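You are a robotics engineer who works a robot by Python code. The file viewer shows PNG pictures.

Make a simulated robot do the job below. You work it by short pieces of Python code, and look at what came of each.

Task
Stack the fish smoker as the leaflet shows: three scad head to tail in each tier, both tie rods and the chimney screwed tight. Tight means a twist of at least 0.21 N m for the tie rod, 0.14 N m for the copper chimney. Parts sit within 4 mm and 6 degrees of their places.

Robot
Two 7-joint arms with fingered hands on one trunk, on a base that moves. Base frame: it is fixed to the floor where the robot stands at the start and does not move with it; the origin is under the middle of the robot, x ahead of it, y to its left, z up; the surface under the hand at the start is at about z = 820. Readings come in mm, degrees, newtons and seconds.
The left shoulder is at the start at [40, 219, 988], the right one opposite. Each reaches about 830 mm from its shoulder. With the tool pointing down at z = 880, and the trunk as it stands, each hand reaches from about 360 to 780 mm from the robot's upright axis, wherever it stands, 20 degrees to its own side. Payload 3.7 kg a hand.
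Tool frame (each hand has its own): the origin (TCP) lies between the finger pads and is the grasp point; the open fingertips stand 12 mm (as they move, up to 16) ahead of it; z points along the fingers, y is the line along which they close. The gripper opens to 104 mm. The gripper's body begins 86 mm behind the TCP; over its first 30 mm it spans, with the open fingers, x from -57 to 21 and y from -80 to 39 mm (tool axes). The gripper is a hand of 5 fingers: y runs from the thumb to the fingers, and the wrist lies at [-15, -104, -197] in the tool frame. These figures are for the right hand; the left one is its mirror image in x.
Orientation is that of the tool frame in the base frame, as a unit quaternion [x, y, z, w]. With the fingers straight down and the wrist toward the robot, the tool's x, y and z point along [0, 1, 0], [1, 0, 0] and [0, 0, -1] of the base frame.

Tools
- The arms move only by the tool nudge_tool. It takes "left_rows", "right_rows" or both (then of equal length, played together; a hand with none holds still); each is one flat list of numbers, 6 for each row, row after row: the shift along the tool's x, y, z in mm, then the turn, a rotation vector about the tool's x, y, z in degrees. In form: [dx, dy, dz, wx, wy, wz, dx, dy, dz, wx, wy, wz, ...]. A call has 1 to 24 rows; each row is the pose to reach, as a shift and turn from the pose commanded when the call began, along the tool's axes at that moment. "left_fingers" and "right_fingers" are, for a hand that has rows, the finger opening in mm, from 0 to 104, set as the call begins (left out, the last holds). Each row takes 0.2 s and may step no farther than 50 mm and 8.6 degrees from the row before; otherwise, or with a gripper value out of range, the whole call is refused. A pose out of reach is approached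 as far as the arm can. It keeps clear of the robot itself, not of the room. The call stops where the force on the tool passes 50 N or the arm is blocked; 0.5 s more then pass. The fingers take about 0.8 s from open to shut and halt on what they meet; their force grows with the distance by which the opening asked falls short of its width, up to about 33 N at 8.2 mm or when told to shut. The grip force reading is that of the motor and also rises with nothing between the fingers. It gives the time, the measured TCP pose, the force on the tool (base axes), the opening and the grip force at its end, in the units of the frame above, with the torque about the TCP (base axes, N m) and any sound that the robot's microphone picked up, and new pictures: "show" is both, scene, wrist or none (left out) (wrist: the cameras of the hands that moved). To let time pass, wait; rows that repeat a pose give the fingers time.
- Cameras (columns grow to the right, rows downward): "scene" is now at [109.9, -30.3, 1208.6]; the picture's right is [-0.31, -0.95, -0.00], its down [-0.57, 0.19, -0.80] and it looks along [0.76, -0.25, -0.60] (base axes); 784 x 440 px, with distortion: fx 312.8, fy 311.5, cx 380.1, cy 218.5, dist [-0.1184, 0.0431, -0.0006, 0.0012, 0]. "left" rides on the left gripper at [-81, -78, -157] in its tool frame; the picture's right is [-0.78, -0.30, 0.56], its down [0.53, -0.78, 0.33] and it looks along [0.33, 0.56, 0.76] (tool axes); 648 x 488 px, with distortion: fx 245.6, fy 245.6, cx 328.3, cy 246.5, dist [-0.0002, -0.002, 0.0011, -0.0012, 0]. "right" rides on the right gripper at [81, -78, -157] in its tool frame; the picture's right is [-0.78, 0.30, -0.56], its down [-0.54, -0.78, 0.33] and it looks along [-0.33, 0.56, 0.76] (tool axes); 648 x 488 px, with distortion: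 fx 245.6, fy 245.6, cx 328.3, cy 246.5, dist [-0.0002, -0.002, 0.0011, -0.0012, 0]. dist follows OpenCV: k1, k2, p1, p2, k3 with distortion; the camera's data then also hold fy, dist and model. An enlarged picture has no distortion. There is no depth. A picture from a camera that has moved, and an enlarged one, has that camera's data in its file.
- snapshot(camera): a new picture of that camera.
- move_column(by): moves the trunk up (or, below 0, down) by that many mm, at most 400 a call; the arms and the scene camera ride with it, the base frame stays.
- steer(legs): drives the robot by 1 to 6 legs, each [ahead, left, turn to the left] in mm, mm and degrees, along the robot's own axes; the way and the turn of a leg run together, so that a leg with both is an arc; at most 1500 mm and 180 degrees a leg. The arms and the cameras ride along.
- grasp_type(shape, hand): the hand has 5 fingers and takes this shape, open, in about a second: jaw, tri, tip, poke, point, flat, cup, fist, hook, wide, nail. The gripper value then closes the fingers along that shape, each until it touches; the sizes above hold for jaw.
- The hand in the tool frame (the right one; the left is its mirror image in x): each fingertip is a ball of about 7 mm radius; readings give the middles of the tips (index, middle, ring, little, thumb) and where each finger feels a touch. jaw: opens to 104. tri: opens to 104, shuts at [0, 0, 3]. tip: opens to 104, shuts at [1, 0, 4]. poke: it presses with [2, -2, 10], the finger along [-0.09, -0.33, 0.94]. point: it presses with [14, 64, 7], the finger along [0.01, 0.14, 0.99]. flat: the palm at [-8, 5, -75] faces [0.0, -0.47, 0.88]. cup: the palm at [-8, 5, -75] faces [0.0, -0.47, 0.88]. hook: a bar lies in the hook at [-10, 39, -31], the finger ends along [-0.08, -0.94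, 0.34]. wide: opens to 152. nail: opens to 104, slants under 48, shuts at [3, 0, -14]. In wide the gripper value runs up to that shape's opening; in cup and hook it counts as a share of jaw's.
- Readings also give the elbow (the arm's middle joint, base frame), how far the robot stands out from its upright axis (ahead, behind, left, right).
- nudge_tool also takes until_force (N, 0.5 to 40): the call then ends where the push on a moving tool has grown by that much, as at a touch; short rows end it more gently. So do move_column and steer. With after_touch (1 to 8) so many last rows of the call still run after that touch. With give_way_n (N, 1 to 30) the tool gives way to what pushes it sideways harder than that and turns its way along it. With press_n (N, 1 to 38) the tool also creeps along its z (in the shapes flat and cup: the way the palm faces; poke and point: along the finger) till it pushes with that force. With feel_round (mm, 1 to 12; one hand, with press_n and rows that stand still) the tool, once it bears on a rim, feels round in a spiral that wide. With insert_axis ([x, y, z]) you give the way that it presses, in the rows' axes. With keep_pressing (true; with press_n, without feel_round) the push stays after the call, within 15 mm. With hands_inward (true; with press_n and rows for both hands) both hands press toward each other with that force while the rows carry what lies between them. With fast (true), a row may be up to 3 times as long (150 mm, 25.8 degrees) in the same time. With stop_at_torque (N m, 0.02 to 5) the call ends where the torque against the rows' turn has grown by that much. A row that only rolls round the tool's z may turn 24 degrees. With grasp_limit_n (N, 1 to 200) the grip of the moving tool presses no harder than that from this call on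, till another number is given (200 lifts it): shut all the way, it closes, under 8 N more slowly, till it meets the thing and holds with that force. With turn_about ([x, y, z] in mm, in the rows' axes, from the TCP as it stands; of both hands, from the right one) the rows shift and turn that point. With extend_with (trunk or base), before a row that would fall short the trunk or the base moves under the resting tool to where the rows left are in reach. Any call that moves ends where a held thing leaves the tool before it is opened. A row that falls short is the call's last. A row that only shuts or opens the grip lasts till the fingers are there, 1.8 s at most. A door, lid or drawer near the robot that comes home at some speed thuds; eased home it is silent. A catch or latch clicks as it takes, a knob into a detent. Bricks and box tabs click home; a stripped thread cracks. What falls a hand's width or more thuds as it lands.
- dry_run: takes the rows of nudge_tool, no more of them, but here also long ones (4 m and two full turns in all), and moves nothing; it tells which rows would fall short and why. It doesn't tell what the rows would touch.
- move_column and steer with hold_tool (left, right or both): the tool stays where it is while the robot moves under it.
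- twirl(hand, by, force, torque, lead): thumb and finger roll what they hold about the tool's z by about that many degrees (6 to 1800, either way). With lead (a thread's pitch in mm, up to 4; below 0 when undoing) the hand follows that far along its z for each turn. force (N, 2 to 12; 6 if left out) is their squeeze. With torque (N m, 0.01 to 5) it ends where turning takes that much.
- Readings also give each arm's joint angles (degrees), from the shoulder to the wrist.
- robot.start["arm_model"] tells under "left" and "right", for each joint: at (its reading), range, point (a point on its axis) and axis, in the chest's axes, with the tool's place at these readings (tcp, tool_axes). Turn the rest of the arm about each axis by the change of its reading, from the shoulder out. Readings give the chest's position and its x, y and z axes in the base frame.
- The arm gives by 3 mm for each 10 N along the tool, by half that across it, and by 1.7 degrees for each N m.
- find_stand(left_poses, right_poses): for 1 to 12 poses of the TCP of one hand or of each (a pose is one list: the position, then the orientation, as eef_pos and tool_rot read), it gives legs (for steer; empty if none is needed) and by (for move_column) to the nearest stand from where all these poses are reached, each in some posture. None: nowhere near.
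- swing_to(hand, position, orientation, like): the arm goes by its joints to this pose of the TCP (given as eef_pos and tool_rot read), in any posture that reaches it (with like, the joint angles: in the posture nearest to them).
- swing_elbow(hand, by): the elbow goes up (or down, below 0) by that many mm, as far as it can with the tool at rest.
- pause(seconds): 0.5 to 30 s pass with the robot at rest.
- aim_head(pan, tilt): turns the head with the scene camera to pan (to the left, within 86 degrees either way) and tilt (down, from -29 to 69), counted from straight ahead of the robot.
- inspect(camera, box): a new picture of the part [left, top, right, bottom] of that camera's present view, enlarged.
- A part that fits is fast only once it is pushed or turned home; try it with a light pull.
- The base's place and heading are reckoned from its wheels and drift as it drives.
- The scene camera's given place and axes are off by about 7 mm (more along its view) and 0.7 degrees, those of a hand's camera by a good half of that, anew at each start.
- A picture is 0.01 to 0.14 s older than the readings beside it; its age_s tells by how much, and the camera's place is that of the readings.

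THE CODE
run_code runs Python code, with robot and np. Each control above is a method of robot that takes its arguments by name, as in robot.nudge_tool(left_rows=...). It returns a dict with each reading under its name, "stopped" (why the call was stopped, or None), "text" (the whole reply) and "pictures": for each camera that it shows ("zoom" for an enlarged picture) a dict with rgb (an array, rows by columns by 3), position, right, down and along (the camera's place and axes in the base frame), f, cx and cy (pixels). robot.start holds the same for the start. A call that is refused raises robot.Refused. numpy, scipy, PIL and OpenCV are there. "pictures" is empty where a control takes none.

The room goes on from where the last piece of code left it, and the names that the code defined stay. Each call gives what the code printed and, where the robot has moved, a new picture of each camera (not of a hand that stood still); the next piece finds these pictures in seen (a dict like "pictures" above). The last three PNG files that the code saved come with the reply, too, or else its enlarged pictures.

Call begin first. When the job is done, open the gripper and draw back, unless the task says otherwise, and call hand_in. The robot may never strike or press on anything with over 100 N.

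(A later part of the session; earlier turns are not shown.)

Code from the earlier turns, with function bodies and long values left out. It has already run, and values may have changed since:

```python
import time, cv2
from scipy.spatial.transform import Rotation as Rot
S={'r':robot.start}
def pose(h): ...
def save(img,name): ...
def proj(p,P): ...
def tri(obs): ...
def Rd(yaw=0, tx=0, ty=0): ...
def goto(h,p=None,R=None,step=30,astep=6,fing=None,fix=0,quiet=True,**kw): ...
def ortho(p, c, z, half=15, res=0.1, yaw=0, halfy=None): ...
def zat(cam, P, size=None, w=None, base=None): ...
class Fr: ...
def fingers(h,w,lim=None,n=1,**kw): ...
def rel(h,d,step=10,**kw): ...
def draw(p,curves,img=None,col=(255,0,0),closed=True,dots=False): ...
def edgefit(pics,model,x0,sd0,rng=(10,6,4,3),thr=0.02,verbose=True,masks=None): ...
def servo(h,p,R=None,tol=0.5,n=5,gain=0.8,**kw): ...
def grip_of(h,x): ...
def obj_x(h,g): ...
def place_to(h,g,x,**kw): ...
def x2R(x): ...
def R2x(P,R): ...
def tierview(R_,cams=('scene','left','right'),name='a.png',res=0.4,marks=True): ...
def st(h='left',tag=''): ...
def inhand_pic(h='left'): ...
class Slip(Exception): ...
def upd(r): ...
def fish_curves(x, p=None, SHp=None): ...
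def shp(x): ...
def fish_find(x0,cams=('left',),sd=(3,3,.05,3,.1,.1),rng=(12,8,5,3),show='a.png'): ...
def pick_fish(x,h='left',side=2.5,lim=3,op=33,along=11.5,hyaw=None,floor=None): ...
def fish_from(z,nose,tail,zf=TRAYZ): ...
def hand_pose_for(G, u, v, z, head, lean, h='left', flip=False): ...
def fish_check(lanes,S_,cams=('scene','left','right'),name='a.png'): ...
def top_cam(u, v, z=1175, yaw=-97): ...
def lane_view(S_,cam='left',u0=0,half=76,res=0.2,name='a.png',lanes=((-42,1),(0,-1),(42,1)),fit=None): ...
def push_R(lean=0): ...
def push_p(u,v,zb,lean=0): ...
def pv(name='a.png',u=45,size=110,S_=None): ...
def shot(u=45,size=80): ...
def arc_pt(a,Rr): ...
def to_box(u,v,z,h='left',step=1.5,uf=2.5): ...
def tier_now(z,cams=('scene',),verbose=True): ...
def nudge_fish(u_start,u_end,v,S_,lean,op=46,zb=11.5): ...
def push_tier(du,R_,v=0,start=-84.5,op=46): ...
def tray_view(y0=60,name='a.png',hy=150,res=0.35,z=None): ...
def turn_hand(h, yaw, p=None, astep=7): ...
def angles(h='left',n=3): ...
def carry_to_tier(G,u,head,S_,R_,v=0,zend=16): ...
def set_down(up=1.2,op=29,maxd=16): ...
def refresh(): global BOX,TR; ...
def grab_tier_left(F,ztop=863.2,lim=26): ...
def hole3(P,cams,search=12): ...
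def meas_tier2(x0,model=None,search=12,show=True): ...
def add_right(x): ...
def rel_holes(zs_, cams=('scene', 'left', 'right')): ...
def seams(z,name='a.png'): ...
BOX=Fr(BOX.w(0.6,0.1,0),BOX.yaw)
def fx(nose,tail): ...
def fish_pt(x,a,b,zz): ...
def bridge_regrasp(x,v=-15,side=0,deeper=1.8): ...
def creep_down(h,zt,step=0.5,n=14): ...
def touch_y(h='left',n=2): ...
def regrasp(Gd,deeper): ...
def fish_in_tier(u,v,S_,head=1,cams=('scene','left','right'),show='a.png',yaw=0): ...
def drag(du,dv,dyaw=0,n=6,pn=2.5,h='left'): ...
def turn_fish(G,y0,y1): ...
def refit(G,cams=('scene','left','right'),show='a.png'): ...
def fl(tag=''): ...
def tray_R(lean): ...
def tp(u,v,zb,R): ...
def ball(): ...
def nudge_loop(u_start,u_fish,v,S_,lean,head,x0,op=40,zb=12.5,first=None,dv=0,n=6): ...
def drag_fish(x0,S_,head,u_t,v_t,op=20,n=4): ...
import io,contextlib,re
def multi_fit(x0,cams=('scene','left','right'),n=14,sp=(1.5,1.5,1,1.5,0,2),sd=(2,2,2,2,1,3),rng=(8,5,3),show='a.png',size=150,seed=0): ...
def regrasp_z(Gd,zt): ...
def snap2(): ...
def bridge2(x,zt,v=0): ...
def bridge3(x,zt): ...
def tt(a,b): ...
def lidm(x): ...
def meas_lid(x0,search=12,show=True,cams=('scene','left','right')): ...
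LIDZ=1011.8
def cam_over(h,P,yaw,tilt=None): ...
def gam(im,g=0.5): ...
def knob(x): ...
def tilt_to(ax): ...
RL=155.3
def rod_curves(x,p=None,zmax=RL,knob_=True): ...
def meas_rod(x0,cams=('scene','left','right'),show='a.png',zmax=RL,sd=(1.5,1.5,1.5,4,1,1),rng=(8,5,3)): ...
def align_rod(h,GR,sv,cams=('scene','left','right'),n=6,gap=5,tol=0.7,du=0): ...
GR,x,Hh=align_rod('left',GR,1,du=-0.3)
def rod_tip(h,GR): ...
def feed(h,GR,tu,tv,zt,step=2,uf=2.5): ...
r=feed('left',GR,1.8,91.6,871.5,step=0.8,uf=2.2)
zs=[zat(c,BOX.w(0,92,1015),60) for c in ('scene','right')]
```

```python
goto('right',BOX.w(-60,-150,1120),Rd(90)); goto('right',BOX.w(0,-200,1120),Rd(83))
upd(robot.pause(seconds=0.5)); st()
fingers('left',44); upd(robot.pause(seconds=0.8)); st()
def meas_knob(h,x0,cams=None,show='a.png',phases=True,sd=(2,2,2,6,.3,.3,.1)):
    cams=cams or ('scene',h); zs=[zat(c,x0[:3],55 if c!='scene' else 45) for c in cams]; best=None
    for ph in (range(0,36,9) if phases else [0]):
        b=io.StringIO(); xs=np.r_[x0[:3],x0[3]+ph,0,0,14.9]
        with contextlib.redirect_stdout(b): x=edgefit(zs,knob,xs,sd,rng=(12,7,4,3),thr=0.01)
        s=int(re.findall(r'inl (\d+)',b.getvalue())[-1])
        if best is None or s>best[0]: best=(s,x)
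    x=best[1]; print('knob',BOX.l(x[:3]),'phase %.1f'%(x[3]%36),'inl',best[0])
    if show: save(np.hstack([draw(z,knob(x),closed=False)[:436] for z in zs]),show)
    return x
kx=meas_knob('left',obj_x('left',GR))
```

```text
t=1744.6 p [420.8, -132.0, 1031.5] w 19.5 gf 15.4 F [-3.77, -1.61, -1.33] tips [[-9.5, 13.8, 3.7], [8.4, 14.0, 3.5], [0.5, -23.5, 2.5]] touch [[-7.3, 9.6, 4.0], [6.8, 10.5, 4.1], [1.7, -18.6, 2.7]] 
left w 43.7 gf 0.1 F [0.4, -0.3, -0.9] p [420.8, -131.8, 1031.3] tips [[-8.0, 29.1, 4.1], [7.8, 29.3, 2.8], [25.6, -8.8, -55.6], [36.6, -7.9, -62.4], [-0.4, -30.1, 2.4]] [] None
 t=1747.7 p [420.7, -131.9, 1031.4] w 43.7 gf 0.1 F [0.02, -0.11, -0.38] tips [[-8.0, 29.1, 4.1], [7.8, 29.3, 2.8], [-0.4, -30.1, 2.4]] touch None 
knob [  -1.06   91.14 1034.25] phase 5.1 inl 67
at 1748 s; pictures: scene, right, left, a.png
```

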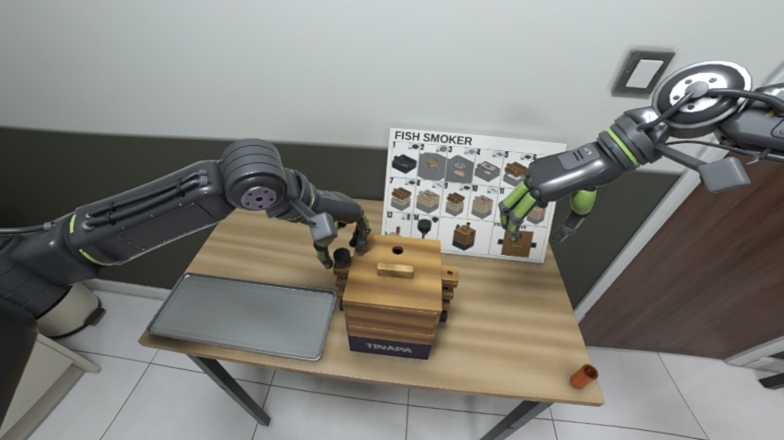

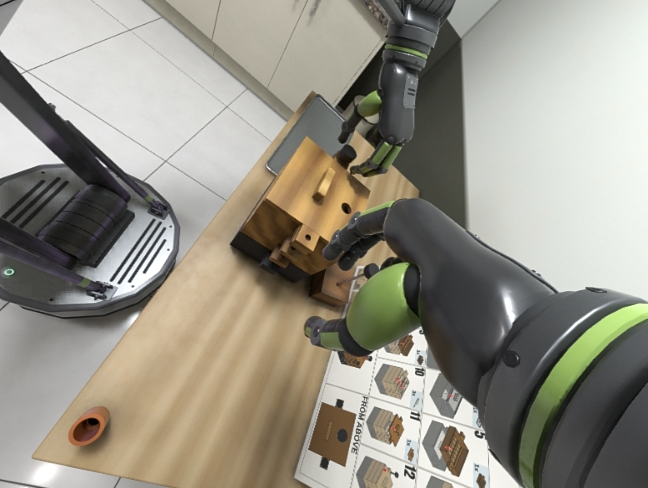

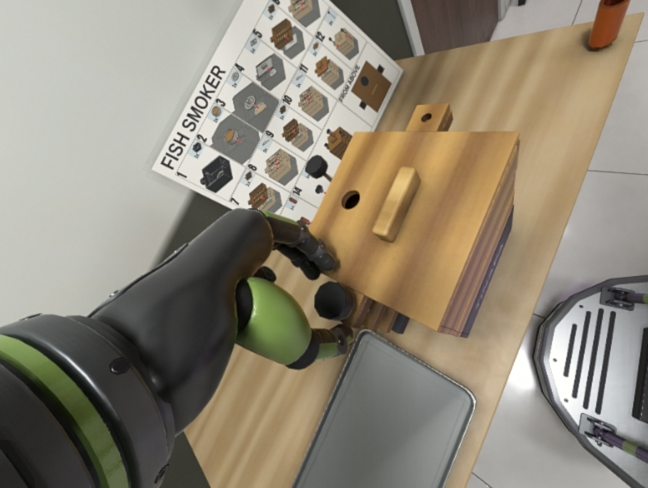

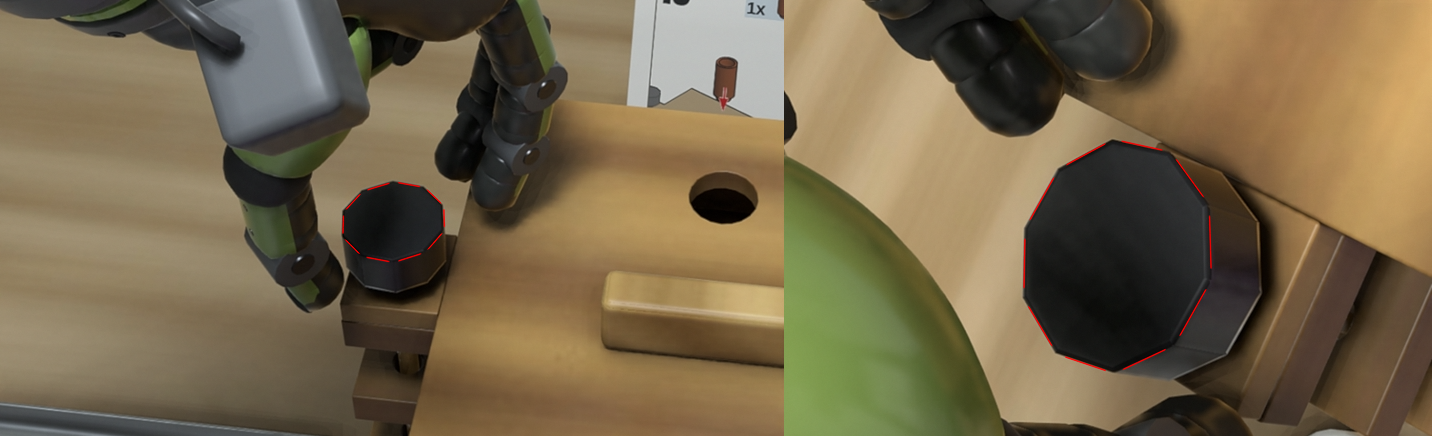

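```python
KL=kx.copy()
rel('left',[0,0,25],step=5,until_force=3); goto('left',BOX.w(-10,170,1120),Rd(-80),step=15)
K2=np.array([550.2,-288.4,980.4]); ax2=np.array([2.0,2.5,107.5]); ax2/=np.linalg.norm(ax2)
R=Rd(70.5); c=K2-R.apply([0,-2.0,0])
goto('right',c+[0,0,110],R,fing=48)
goto('right',c+[0,0,30],R,step=12,until_force=3)
servo('right',c+[0,0,18],R,tol=0.8,n=3,until_force=3); upd(robot.pause(seconds=0.5))
zr=zat('right',K2,70); zs_=zat('scene',K2,70)
x=edgefit([zr],knob,np.r_[K2,16.2,0,0,14.9],(2,2,.05,2,.1,.1,.1),rng=(12,8,5,3),thr=0.01)
save(np.hstack([draw(z_,knob(x),closed=False)[:436] for z_ in (zs_,zr)]),'a.png'); K2=x[:3].copy()
```

```text
right at [ 551.1 -288.1 1007. ] err [ 0.23 -1.59 -3.4 ] ang 0.26 q [103.8, 27.5, -120.1, 69.6, -41.1, 44.6, 130.2] F [0.7, 0.6, 1.2]
right servo n=2 err [-0.97 -0.09  1.3 ] ang 0.58
fit [ 549.98 -287.23  980.4    16.91   -0.      0.     14.9 ] inl 24/40
at 1761 s; pictures: scene, right, left, a.png
```

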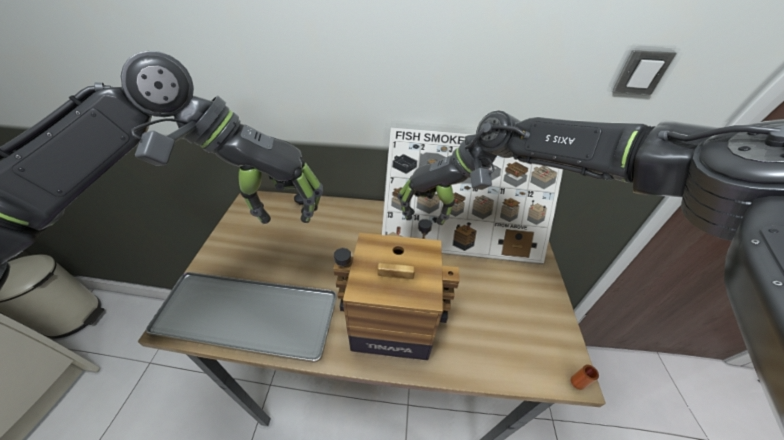

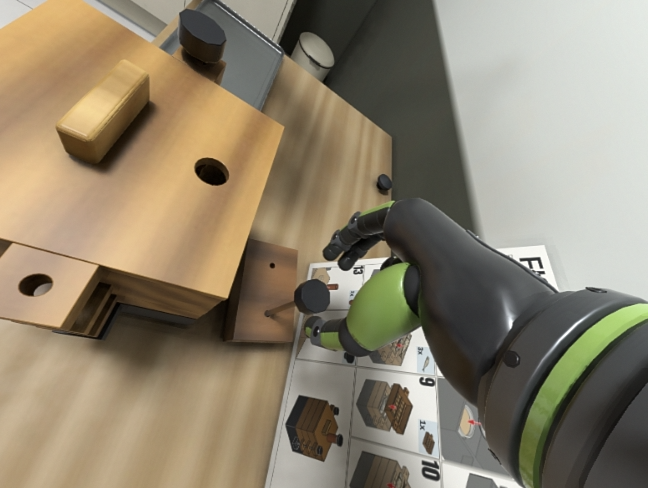

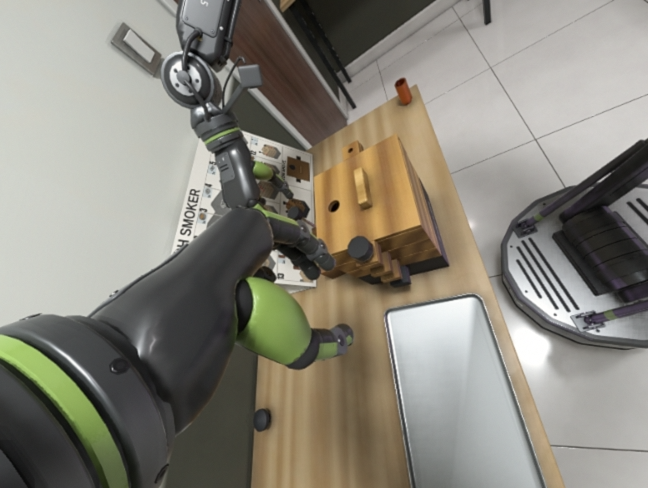

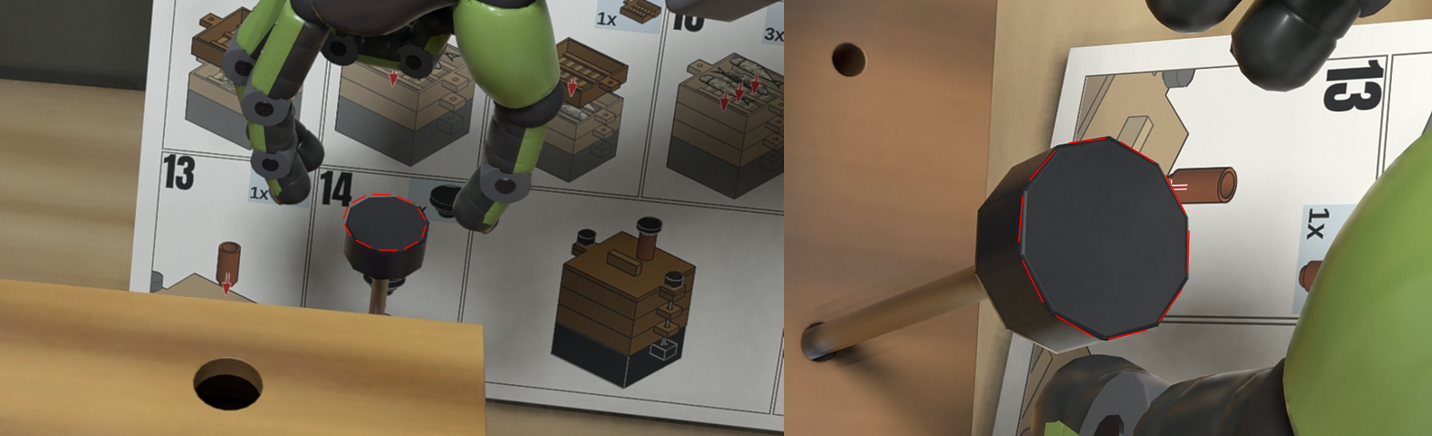

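```python
R=tilt_to(ax2)*Rd(70.9); c=K2-R.apply([0,-2.0,0])
r=goto('right',c+ax2*4,R,step=4,astep=1,until_force=3); assert not r['stopped']
servo('right',c-ax2*2.0,R,tol=0.7,n=5,until_force=3)
upd(robot.nudge_tool(right_rows=[0.]*6*3,right_fingers=0,grasp_limit_n=15)); st('right','closed')
GR2=grip_of('right',R2x(K2,tilt_to(ax2)*Rot.from_euler('z',16.9,degrees=True)))
r=rel('right',ax2*12,step=2,until_force=4); upd(robot.pause(seconds=0.5)); st('right'); assert not r['stopped']
r=rel('right',ax2*60,step=4,until_force=4); st('right'); assert not r['stopped']
p,R=pose('right'); goto('right',[p[0],p[1],1192],R,step=15)
place_to('right',GR2,[*BOX.w(0,-115,1192),16.9+8,0,0],step=15,astep=3); st('right')
goto('left',BOX.w(-20,150,1150),Rd(-97)); upd(robot.aim_head(pan=-14,tilt=42)); upd(robot.pause(seconds=0.5))
x=meas_rod(obj_x('right',GR2),sd=(2,2,2,4,1.5,1.5),rng=(12,8,5,3))
```

```text
right at [ 554.3 -284.8  978.1] err [ 3.98  0.75 -0.24] ang 0.51 q [100.3, 25.3, -120.2, 66.3, -41.3, 44.5, 128.6] F [-0.2, -0.2, 0.2]
right servo n=4 err [-0.9   1.29  1.05] ang 0.46
closed t=1767.8 p [549.4, -284.1, 978.9] w 19.8 gf 15.5 F [0.03, 0.23, 0.26] tips [[8.5, 13.9, 4.1], [-8.8, 16.9, 3.9], [0.0, -20.5, 3.0]] touch [[7.4, 9.0, 4.1], [-8.4, 13.0, 3.7], [-0.7, -15.9, 3.0]] 
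 t=1770.2 p [547.3, -284.6, 990.4] w 19.1 gf 14.9 F [0.22, 0.02, -0.36] tips [[8.5, 13.9, 4.1], [-8.8, 16.9, 3.9], [0.0, -20.5, 3.0]] touch [[6.4, 10.2, 3.8], [-7.9, 12.8, 4.1], [-1.1, -16.0, 2.9]] 
 t=1774.3 p [549.0, -282.2, 1051.7] w 19.1 gf 14.3 F [0.2, 0.2, -0.3] tips [[8.5, 13.9, 4.1], [-8.8, 16.9, 3.9], [0.9, -20.2, 3.3]] touch [[6.9, 10.0, 5.0], [-7.7, 14.1, 4.2], [-0.6, -15.7, 2.6]] 
 t=1780.0 p [392.7, -330.6, 1189.2] w 19.6 gf 15.2 F [0.6, 0.0, -1.0] tips [[7.7, 13.0, 4.1], [-8.9, 17.1, 4.5], [-1.0, -21.3, 2.9]] touch [[6.3, 10.1, 4.1], [-7.8, 11.4, 4.8], [-0.9, -16.2, 3.4]] 
fit [ 394.3  -332.61 1190.73   24.79    0.31    0.5 ] inl 182/237
top [   0.74 -112.65 1190.73] tip [  -0.86 -112.66 1035.44] lean u,v [0.59 0.  ]
at 1783 s; pictures: scene, right, left, a.png
```

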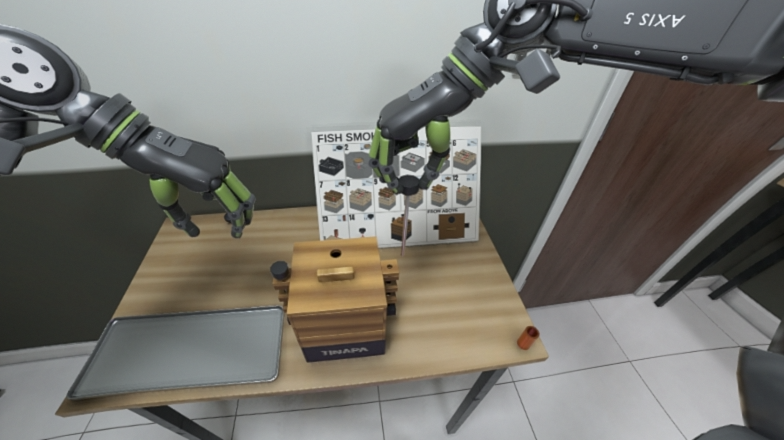

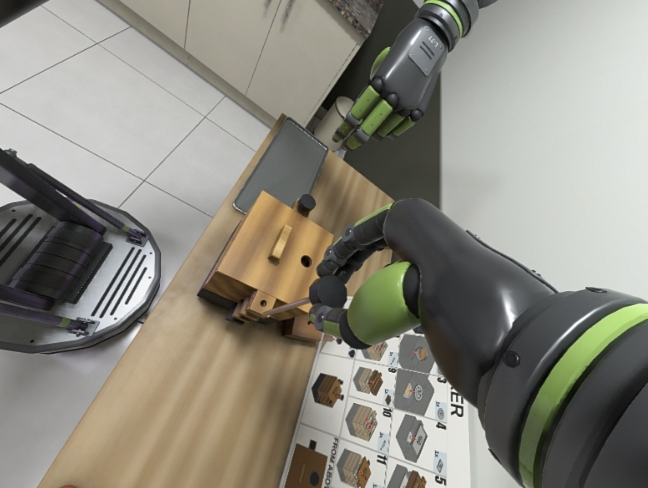

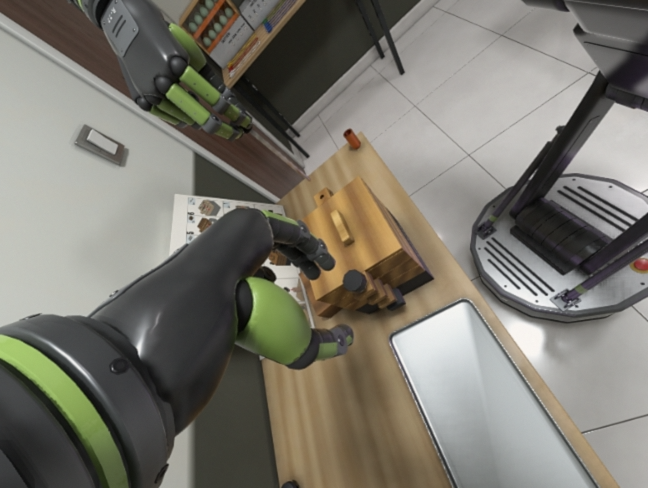

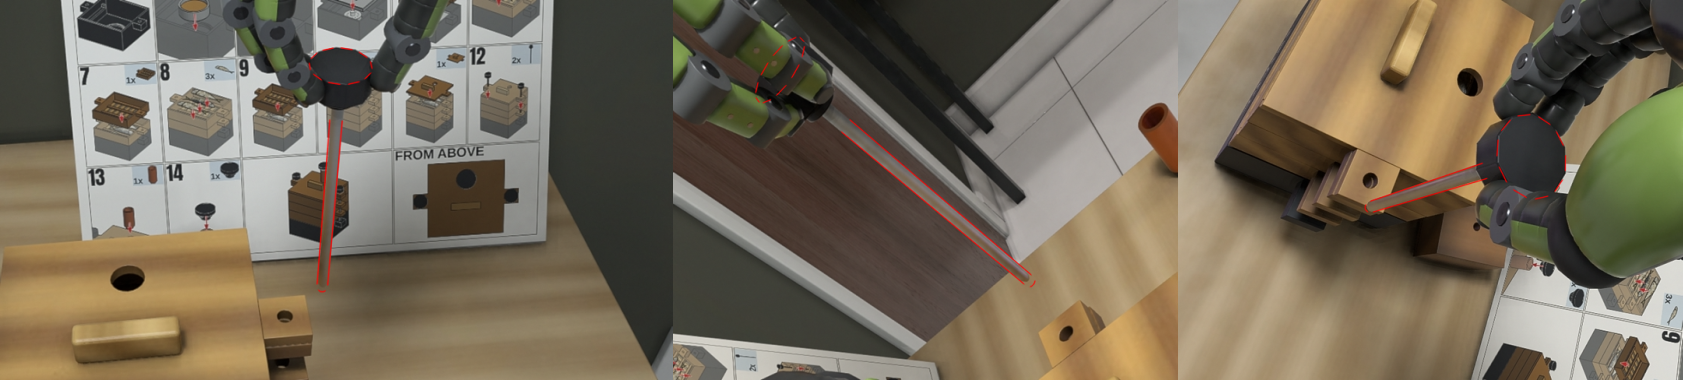

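```python
GR2=grip_of('right',x); print(GR2[0])
HR,e=hole3(BOX.w(0,-91.8,LIDZ-1),('scene','left','right'),6); print('hole',BOX.l(HR),e)
place_to('right',GR2,[HR[0],HR[1],LIDZ+9+RL,x[3],0,0],step=6,astep=1); upd(robot.pause(seconds=0.5))
GR2,x,Hh=align_rod('right',GR2,-1,du=-0.4,n=8)
zs=[zat(c,Hh,45) for c in ('scene','left','right')]; save(np.hstack([cv2.resize(z['rgb'],None,fx=300/z['rgb'].shape[0],fy=300/z['rgb'].shape[0]) for z in zs]),'a.png')
```

```text
[-2.32 -1.5  -1.54]
hole [   1.12  -92.28 1010.24] [0.27, 0.51, 0.27]
fit [ 398.5  -312.87 1176.52   25.46    0.06    0.2 ] inl 154/237
top [   2.53  -92.54 1176.52] tip [   1.99  -92.69 1021.22] lean u,v [0.2  0.06]
0 hole [   0.9   -92.21 1010.41] [0.2, 0.58, 0.4] move [-1.48  0.48 -5.81]
fit [ 397.17 -313.27 1172.18   25.65    0.24    0.44] inl 174/237
top [   1.26  -93.1  1172.18] tip [  -0.1   -93.21 1016.88] lean u,v [0.5  0.04]
1 hole [   1.25  -92.46 1010.25] [0.41, 0.41] move [ 0.95  0.75 -1.63]
fit [ 396.11 -310.95 1170.44   26.42   -0.85   -0.17] inl 162/237
top [  -0.07  -90.93 1170.44] tip [   1.59  -92.6  1015.16] lean u,v [-0.61  0.62]
2 hole [   0.85  -91.9  1010.9 ] [0.56, 0.53, 0.36] move [-1.14  0.7   0.74]
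fit [ 396.87 -311.14 1171.09   26.98    0.04    0.07] inl 150/237
top [   0.71  -91.02 1171.09] tip [   0.51  -91.04 1015.79] lean u,v [0.07 0.01]
3 hole [   0.91  -91.75 1011.04] [0.74, 0.41, 0.53] move [ 0.   -0.71  0.25]
fit [ 395.82 -310.71 1171.43   26.56   -0.27    0.17] inl 131/237
top [  -0.38  -90.72 1171.43] tip [  -0.38  -91.59 1016.13] lean u,v [-0.    0.32]
4 hole [   0.42  -91.3  1011.51] [0.86, 0.7, 0.69] move [0.4  0.29 0.38]
at 1792 s; pictures: scene, right, a.png
```

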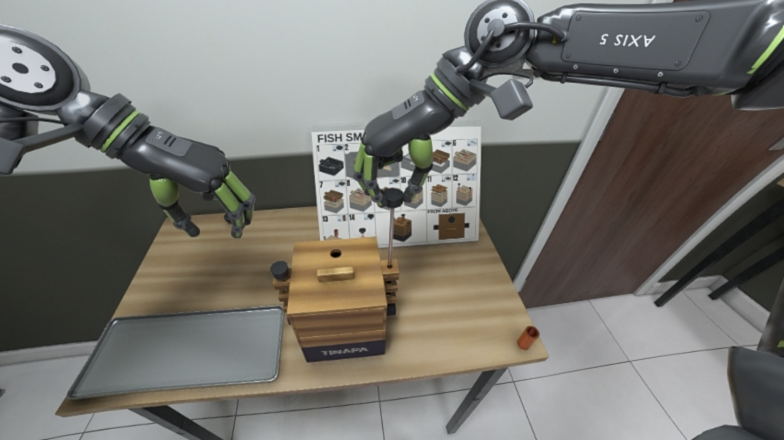

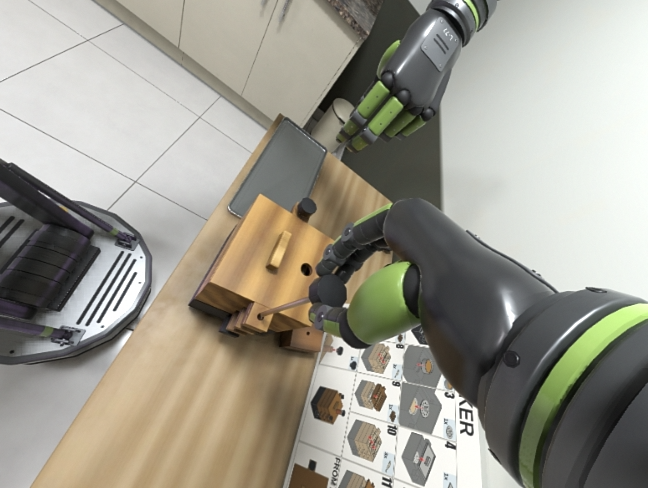

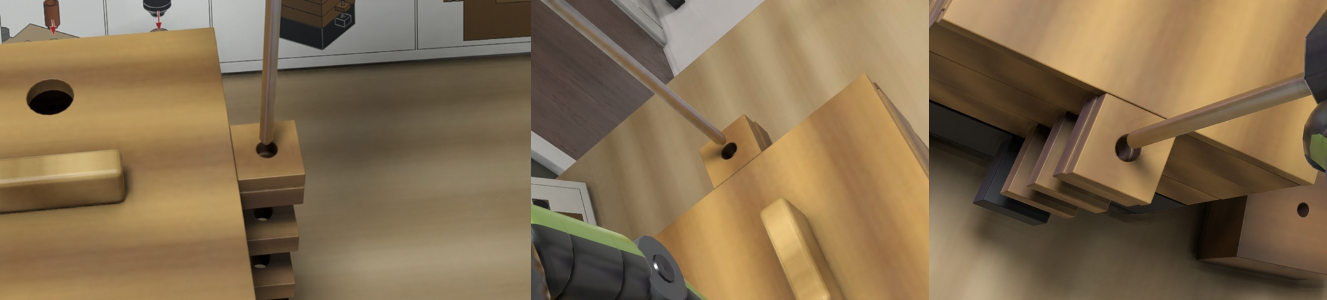

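```python
r=feed('right',GR2,0.2,-91.5,985,step=1.5)
for zt,stp in ((950,2),(915,2),(886,1.5),(875,0.8)):
    if r['stopped']: break
    r=feed('right',GR2,0.0,-91.6,zt,step=stp)
zs=[zat(c,BOX.w(0,-92,980),140) for c in ('scene','right')]; save(np.hstack([z['rgb'][:436] for z in zs]),'a.png')
```

```text
t=1797.2 p [395.4, -310.9, 1137.4] w 19.1 gf 15.0 F [0.13, 0.14, -0.84] tips [[7.7, 13.9, 3.6], [-9.5, 16.4, 4.0], [0.3, -20.5, 2.6]] touch [[6.3, 10.3, 4.2], [-8.4, 12.9, 4.0], [-0.9, -16.5, 3.1]] 
tip [  0.98 -92.02 985.23] T [0.04, -0.03, 0.0]
 t=1802.1 p [393.8, -309.8, 1103.3] w 19.1 gf 14.9 F [-0.05, -0.08, -0.35] tips [[7.7, 13.9, 3.6], [-9.5, 16.4, 4.0], [0.3, -20.5, 2.6]] touch [[5.2, 10.2, 3.4], [-8.7, 12.9, 3.5], [-1.4, -16.2, 2.5]] 
tip [ -0.74 -91.13 951.13] T [-0.02, -0.03, 0.01]
 t=1807.1 p [392.9, -310.7, 1068.0] w 18.8 gf 15.1 F [0.04, 0.05, -0.38] tips [[9.3, 13.3, 3.5], [-7.6, 17.1, 3.7], [0.3, -20.5, 2.6]] touch [[6.3, 10.1, 3.5], [-6.9, 13.2, 3.3], [-0.6, -15.9, 2.9]] 
tip [ -1.52 -92.13 915.83] T [0.01, 0.02, 0.04]
 t=1812.3 p [396.1, -310.9, 1037.3] w 18.5 gf 14.9 F [-0.15, -0.5, -0.44] tips [[9.3, 13.3, 3.5], [-7.6, 17.1, 3.7], [1.2, -21.6, 3.3]] touch [[6.2, 10.6, 4.4], [-6.9, 13.0, 3.4], [-1.7, -16.0, 3.4]] 
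tip [  1.68 -91.94 885.13] T [-0.01, -0.01, 0.01]
STOP stopped in row 9 (right hand): the force on the tool changed by as much as was asked; the commanded pose now lies on the row's line, as far along as the tool got
 t=1815.1 p [393.2, -311.3, 1031.9] w 18.5 gf 15.3 F [-2.54, -1.56, 0.13] tips [[8.6, 13.9, 3.4], [-7.6, 17.1, 3.7], [1.2, -21.6, 3.3]] touch [[6.0, 9.3, 4.2], [-6.5, 11.8, 4.6], [-0.1, -17.0, 2.7]] 
tip [ -1.15 -92.99 879.73] T [-0.01, -0.03, -0.02]
at 1815 s; pictures: scene, right, a.png
```

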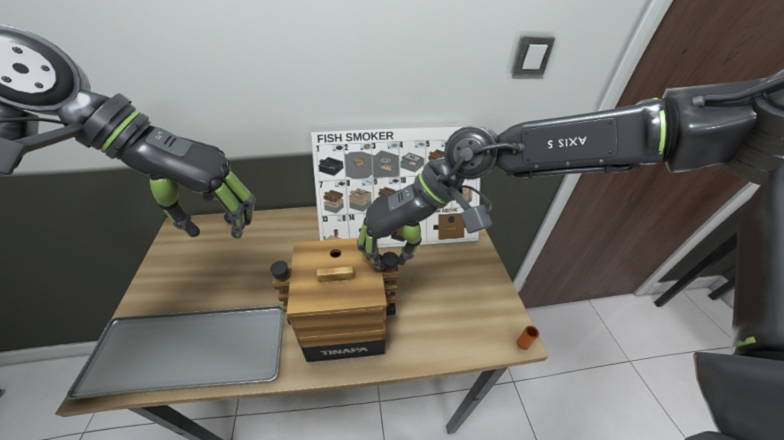

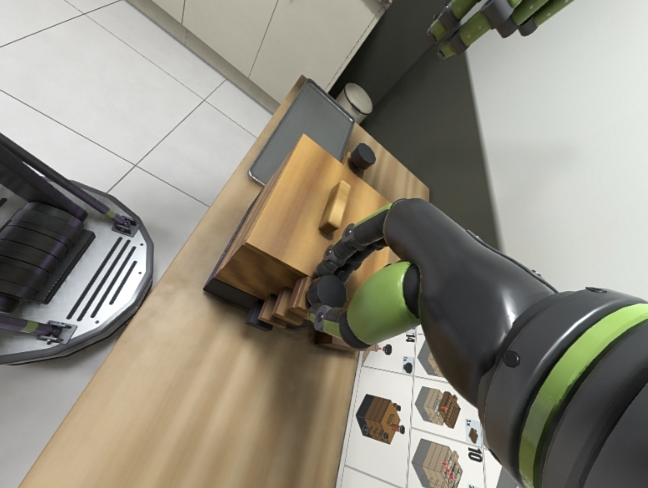

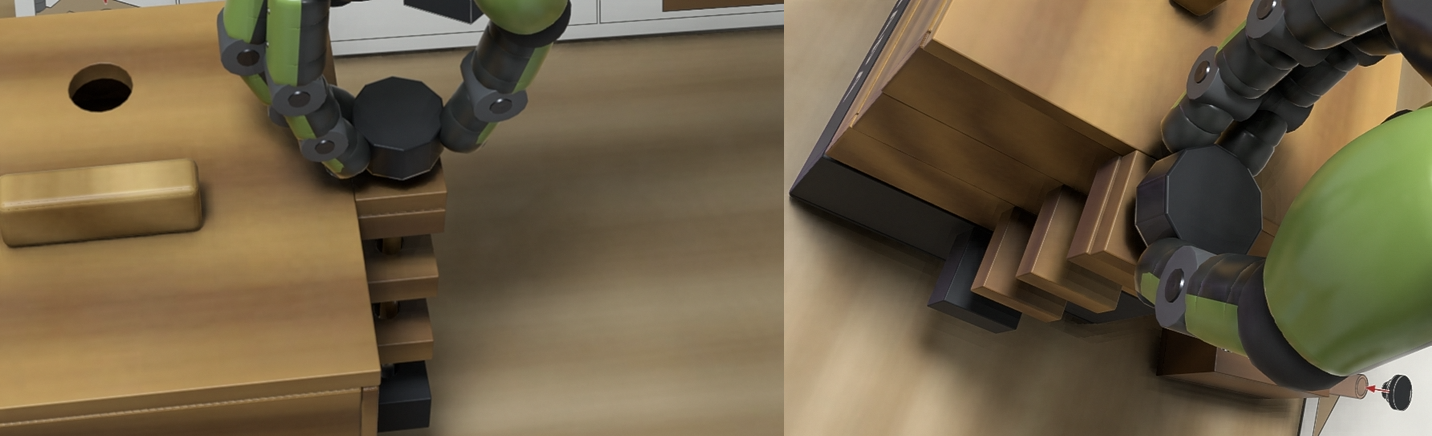

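```python
fingers('right',44); upd(robot.pause(seconds=0.8)); st('right')
KR=meas_knob('right',obj_x('right',GR2),show=None)
print(S['r']['text'])
rel('right',[0,0,45],step=8,until_force=3)
upd(robot.grasp_type(shape='tip',hand='right'))
R=Rd(83); goto('right',KR[:3]+[0,0,30],R,fing=44,step=10)
servo('right',KR[:3]+[0,0,15]-R.apply([0,-0.6,0]),R,tol=0.7,n=4,until_force=3)
KR=meas_knob('right',KR,phases=False)
```

```text
right w 44.5 gf 0.1 F [0.7, -1.2, -0.1] p [395.6, -308.5, 1032.9] tips [[8.4, 28.5, 5.0], [-9.3, 29.6, 3.9], [-25.1, -5.7, -57.4], [-36.2, -8.2, -62.6], [0.3, -30.9, 3.0]] [] None
 t=1817.4 p [395.5, -308.6, 1032.9] w 44.6 gf 0.0 F [0.23, -0.02, 0.03] tips [[8.4, 28.5, 5.0], [-9.3, 29.6, 3.9], [0.3, -30.9, 3.0]] touch None 
knob [  -2.33  -91.25 1036.76] phase 16.0 inl 26
time_s: 1817.4
left_eef_pos: [403.5, -69.9, 1150.9]
left_tool_rot: [0.998, -0.06, 0.001, 0.0]
left_wrist_force: [0.9, 0.9, 0.1]
left_mean force: [0.15, -0.05, 0.04]
left_wrist_torque: [0.0, 0.02, 0.01]
left_gripper_width: 43.7
left_finger_force: 0.0
left_shape: tri
left_fingertips: [[-8.0, 29.1, 4.1], [8.1, 30.3, 4.5], [25.1, -7.5, -55.0], [35.9, -8.9, -62.1], [-0.4, -30.1, 2.4]]
left_joint angles: [83.2, 40.8, -57.6, 94.5, 111.8, -90.2, -39.3]
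left_elbow: [251.9, 222.4, 1212.8]
right_eef_pos: [395.5, -308.6, 1032.9]
right_tool_rot: [0.095, 0.995, 0.006, 0.005]
right_wrist_force: [0.1, 0.2, -0.3]
right_mean force: [0.23, -0.02, 0.03]
right_wrist_torque: [-0.03, 0.01, 0.01]
right_gripper_width: 44.6
right_finger_force: 0.0
right_shape: tri
right_fingertips: [[8.4, 28.5, 5.0], [-9.3, 29.6, 3.9], [-24.8, -7.2, -56.4], [-37.1, -7.5, -62.7], [0.3, -30.9, 3.0]]
right_joint angles: [118.6, 46.6, -127.6, 110.2, -52.2, 36.1, 140.2]
right_elbow: [208.2, -633.0, 1329.5]
trunk travel left (down, up): [-468.0, 3.0]
robot x, y, heading: [-36.7, -192.7, 0.4]
stands out: [524.0, 290.0, 492.0, 516.0]
chest position: [-35.1, -192.7, 1230.8]
chest axes: [[1.0, 0.0043, -0.0028], [-0.0043, 1.0, 0.0001], [0.0028, -0.0001, 1.0]]
head pan, tilt: [-14.0, 42.1]
right servo n=3 err [ 0.4   0.7  -1.86] ang 0.26
knob [  -1.9   -91.98 1035.9 ] phase 19.8 inl 30
at 1825 s; pictures: scene, right, a.png
```

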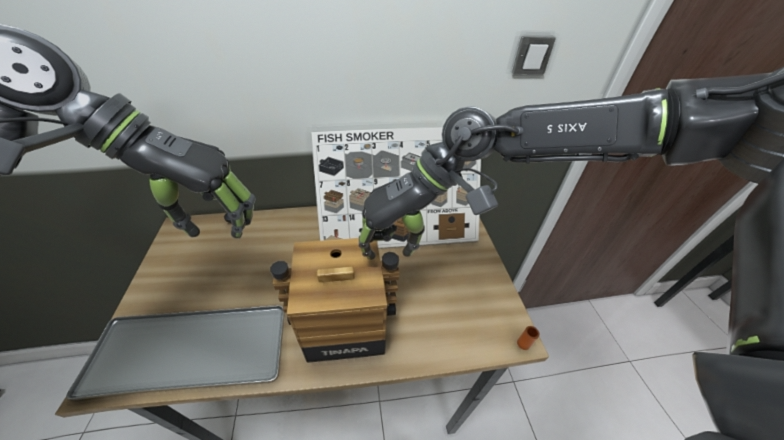

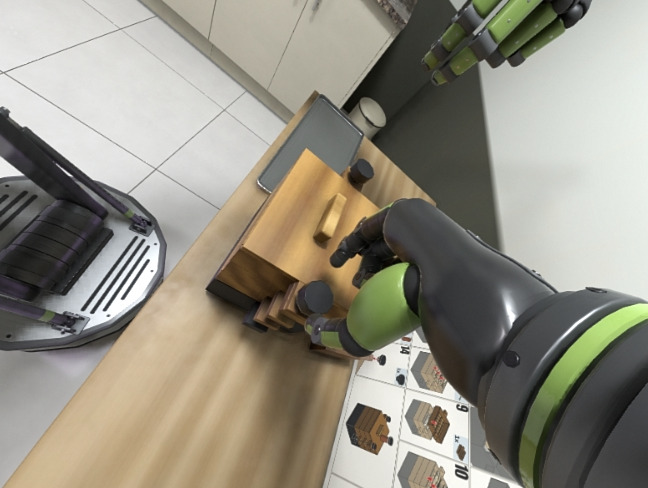

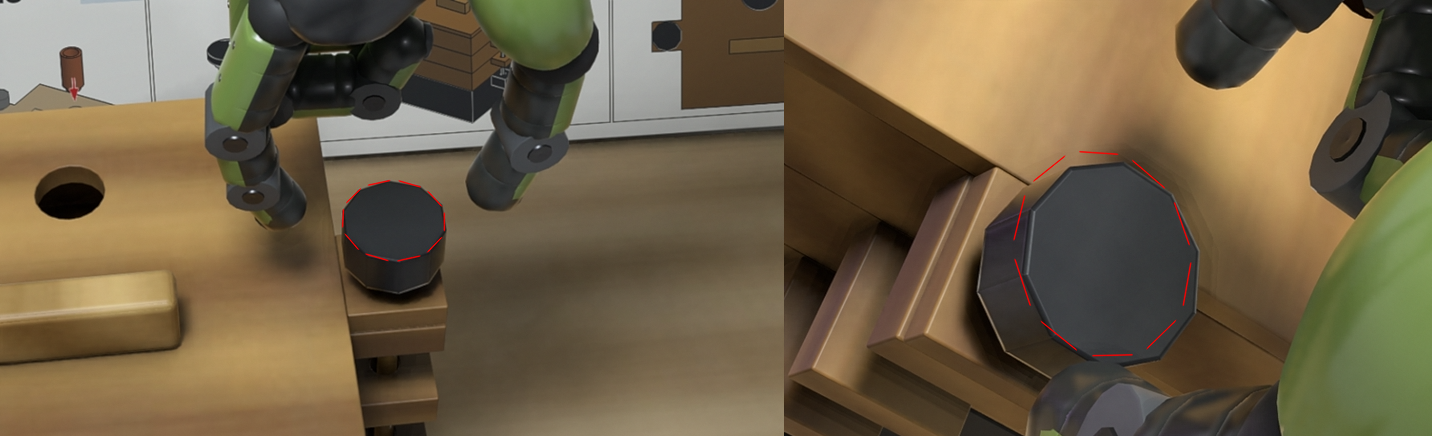

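```python
def knob_grid(z,c,search=4,dz=0):
    # decagon match in a top view of one picture; returns centre, phase, score
    res=0.15; im,back=ortho(z,c,c[2],22,res,0); g=cv2.GaussianBlur(np.log(im.astype(np.float32).mean(2)+20),(0,0),1.2)
    gx=cv2.Sobel(g,cv2.CV_32F,1,0); gy=cv2.Sobel(g,cv2.CV_32F,0,1); n=im.shape[0]; best=(-1,)
    for ph in np.arange(0,36,1.5):
        acc=np.zeros_like(g)
        for k in range(10):
            a=np.radians(ph+18+36*k); nx,ny=-np.sin(a),-np.cos(a); m=np.sqrt(np.abs(gx*nx+gy*ny))
            for t in (-3,-1.5,0,1.5,3):
                dx,dy=(14.2*nx-t*ny)/res,(14.2*ny+t*nx)/res
                acc+=cv2.warpAffine(m,np.float32([[1,0,-dx],[0,1,-dy]]),(n,n))
        s=int(search/res); w=acc[n//2-s:n//2+s,n//2-s:n//2+s]; i,j=np.unravel_index(w.argmax(),w.shape)
        if w.max()>best[0]: best=(w.max(),back(j+n//2-s,i+n//2-s),ph)
    return best[1],best[2],best[0]/50
def knob3(c,cams,show='a.png',search=4):
    obs=[];ims=[];phs=[];own={}
    for k in cams:
        z=zat(k,c,55); X,ph,s=knob_grid(z,np.array(c[:3],float),search); uv=proj(z,X[None])[0]; obs.append((z,*uv)); phs.append(ph); own[k]=X
        im=draw(z,knob(np.r_[X,ph,0,0,14.9]),closed=False); ims.append(cv2.resize(im,None,fx=300/im.shape[0],fy=300/im.shape[0],interpolation=cv2.INTER_AREA)); print('  ',k,BOX.l(X),'ph',ph,'s %.2f'%s)
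    X,e=tri(obs); print('knob',BOX.l(X),np.round(e,1))
    if show: save(np.hstack(ims),show)
    return X,phs,own
X,phs,own=knob3(BOX.w(-1.5,-92,1035),('scene','left','right'))
```

```text
scene [  -1.29  -92.25 1035.  ] ph 27.0 s 0.93
   left [  -1.44  -92.27 1035.  ] ph 25.5 s 0.62
   right [   0.25  -92.52 1035.  ] ph 27.0 s 0.81
knob [  -0.72  -92.51 1034.85] [0.4 0.6 1. ]
at 1825 s; pictures: a.png
```

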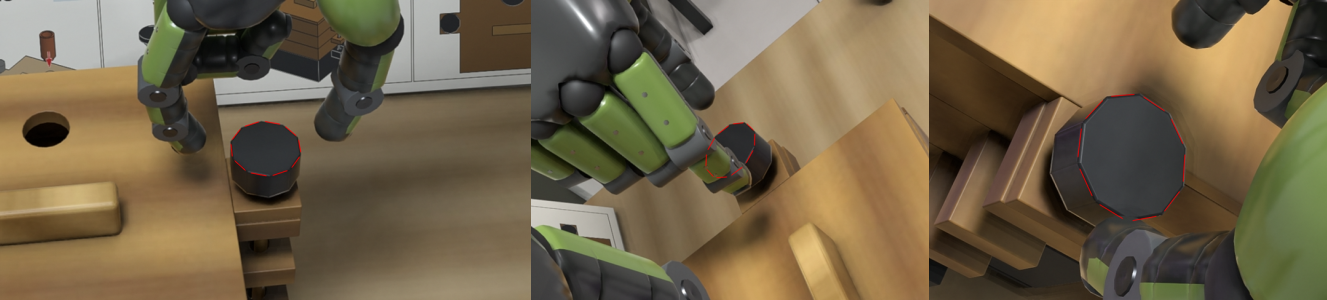

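```python
KR=own['right'].copy(); KR[2]=X[2]; R=Rd(83); c=KR-R.apply([0,-0.7,0])
goto('right',c+[0,0,3],R,step=3,until_force=3)
servo('right',c+[0,0,-1.5],R,tol=0.7,n=5,until_force=3)
r=upd(robot.twirl(hand='right',by=180,force=6,torque=0.1)); print(r['text'][:1500] if False else [l for l in r['text'].split('\n') if not l.startswith('left')])
X1,phs,own=knob3(KR,('scene','right'))
```

```text
right servo n=4 err [ 2.18  1.88 -0.15] ang 0.47
['time_s: 1845.8', 'right_eef_pos: [397.4, -310.4, 1032.3]', 'right_tool_rot: [0.059, 0.998, 0.002, 0.003]', 'right_wrist_force: [-0.1, 0.4, -0.9]', 'right_mean force: [-0.06, 0.22, 0.04]', 'right_wrist_torque: [0.02, 0.02, -0.01]', 'right_gripper_width: 31.5', 'right_finger_force: 0.1', 'right_shape: tip', 'right_fingertips: [[8.2, 20.3, 4.5], [-8.3, -2.9, -52.0], [-25.3, -5.7, -58.6], [-37.2, -6.9, -65.7], [-7.4, -24.9, 2.7]]', 'right_joint angles: [116.2, 46.3, -124.6, 107.4, -49.8, 40.6, 134.5]', 'right_elbow: [215.3, -626.4, 1320.5]', 'trunk travel left (down, up): [-468.0, 3.0]', 'robot x, y, heading: [-36.7, -192.7, 0.4]', 'stands out: [524.0, 290.0, 492.0, 515.0]', 'chest position: [-35.1, -192.7, 1230.8]', 'chest axes: [[1.0, 0.0043, -0.0029], [-0.0043, 1.0, 0.0001], [0.0029, -0.0001, 1.0]]', 'head pan, tilt: [-14.0, 42.1]', 'fingers rolled: 180.0', 'strokes: 6']
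   scene [  -1.89  -92.15 1034.85] ph 9.0 s 0.99
   right [  -1.31  -91.93 1034.85] ph 9.0 s 0.82
knob [  -1.57  -92.08 1034.84] [0.2 0.2]
at 1846 s; pictures: scene, right, a.png
```

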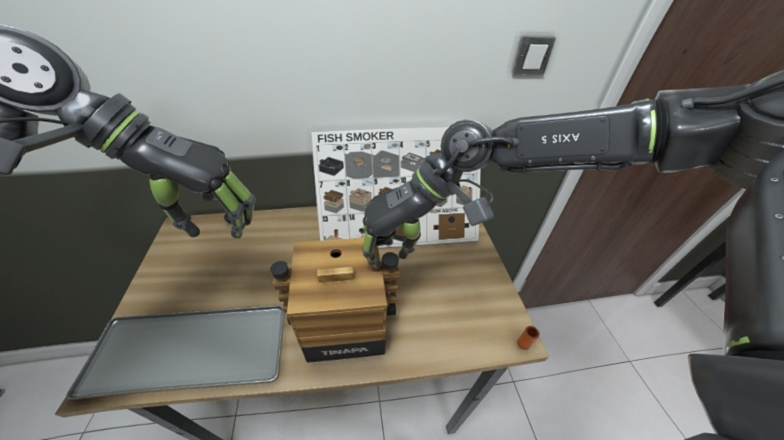

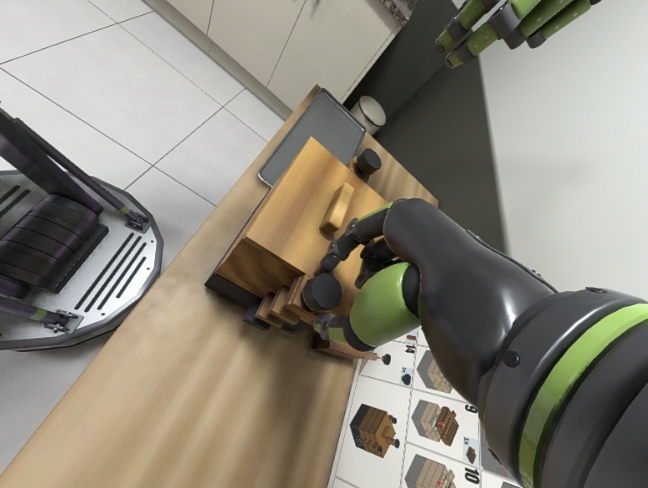

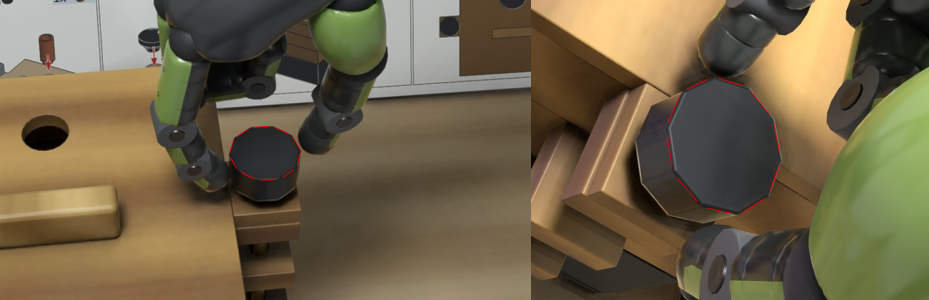

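```python
def tw(h,**kw):
    r=upd(robot.twirl(hand=h,**kw)); L=r['text'].split('\n'); i=[k for k,l in enumerate(L) if l.startswith('head pan')][0]
    print(h,r[h+'_eef_pos'],'F',r.get(h+'_mean force'),'T',r[h+'_wrist_torque'],'w',r[h+'_gripper_width'],L[i+1:],r['stopped']); return r
def knob_z(h,c,u0,show='a.png'):
    # height from the fixed scene camera, the knob's axis being known
    z=zat('scene',c,55); X,ph,s=knob_grid(z,np.array(c[:3],float),5); o=np.array(z['position']); d=X-o; t=(u0-BOX.l(o)[0])/(BOX.R.inv().apply(d)[0]); P=o+d*t
    print('knob top',BOX.l(P),'ph',ph,'s %.2f'%s)
    if show: save(np.hstack([draw(z,knob(np.r_[X,ph,0,0,14.9]),closed=False)[:436],zat(h,P,55)['rgb'][:436]]),show)
    return P,ph
P,ph=knob_z('right',KR,-1.2,None)
r=tw('right',by=720,force=6,torque=0.1,lead=1.5)
P,ph=knob_z('right',P-[0,0,3],-1.2)
```

```text
knob top [  -1.2   -92.27 1034.01] ph 9.0 s 1.00
right [398.8, -310.6, 1031.2] F [0.54, -1.66, 0.07] T [0.0, -0.02, 0.03] w 27.2 ['fingers rolled: 719.0', 'strokes: 19'] None
knob top [  -1.2   -92.3  1031.43] ph 7.5 s 0.94
at 1886 s; pictures: scene, a.png
```

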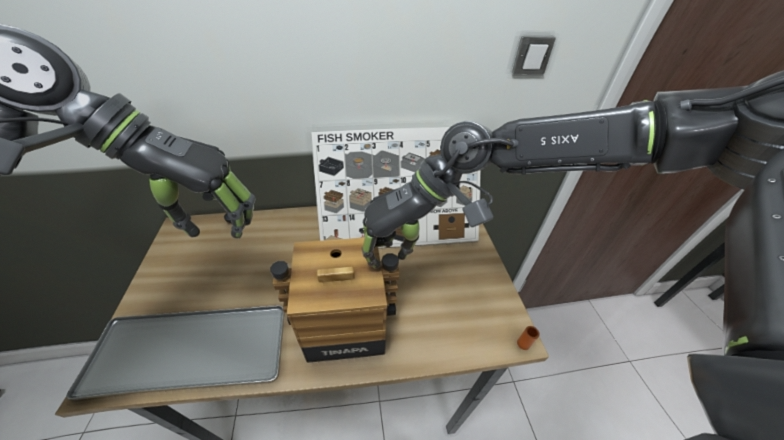

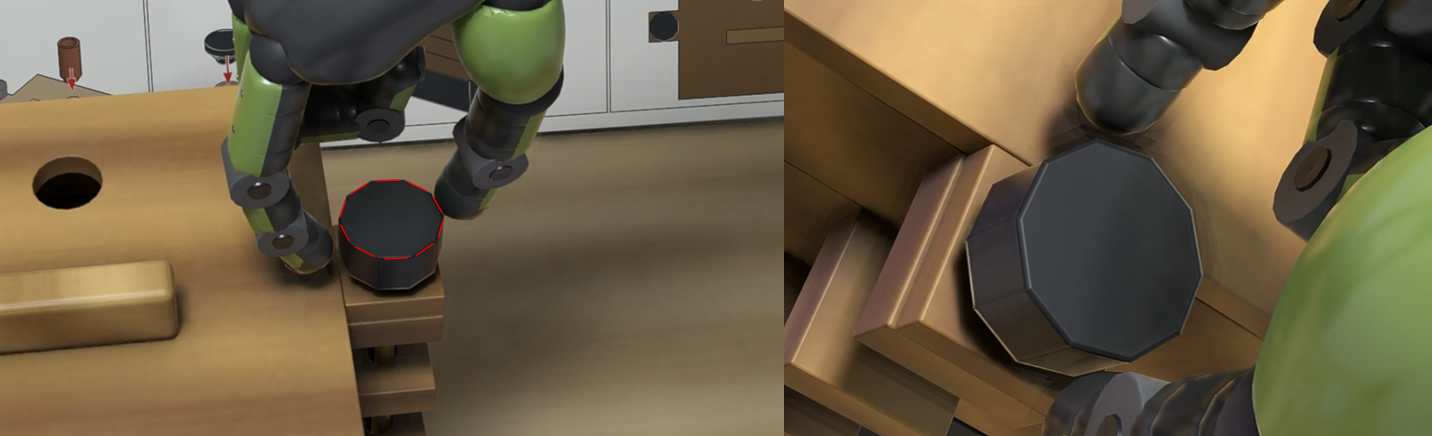

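```python
def centre_on(h,P,dz,yaw,op=40,dy=-1.0,tol=0.8,n=5):
    R=Rd(yaw); upd(robot.nudge_tool(**{h+'_rows':[0.]*6,h+'_fingers':float(op)}))
    z=zat(h,P,55); X,ph,s=knob_grid(z,np.array(P[:3],float),5); print(' own',BOX.l(X),ph,'%.2f'%s)
    servo(h,X+[0,0,dz]-R.apply([0,dy,0]),R,tol=tol,n=n,until_force=3); return X,ph
centre_on('right',P,-2.2,83)
r=tw('right',by=900,force=6,torque=0.1,lead=1.3)
P,ph=knob_z('right',P-[0,0,3],-1.2)
```

```text
own [  -0.7   -92.51 1031.43] 7.5 0.85
right servo n=4 err [ 0.78 -0.14  0.17] ang 0.34
right [396.7, -309.3, 1027.4] F [-0.13, -0.34, 0.21] T [-0.03, 0.03, -0.01] w 34.9 ['fingers rolled: 310.0', 'strokes: 9', 'stopped: the twist at the wrist rose to the torque asked for'] the twist at the wrist rose to the torque asked for
knob top [  -1.2  -92.2 1031.1] ph 22.5 s 0.72
at 1934 s; pictures: scene, right, a.png
```

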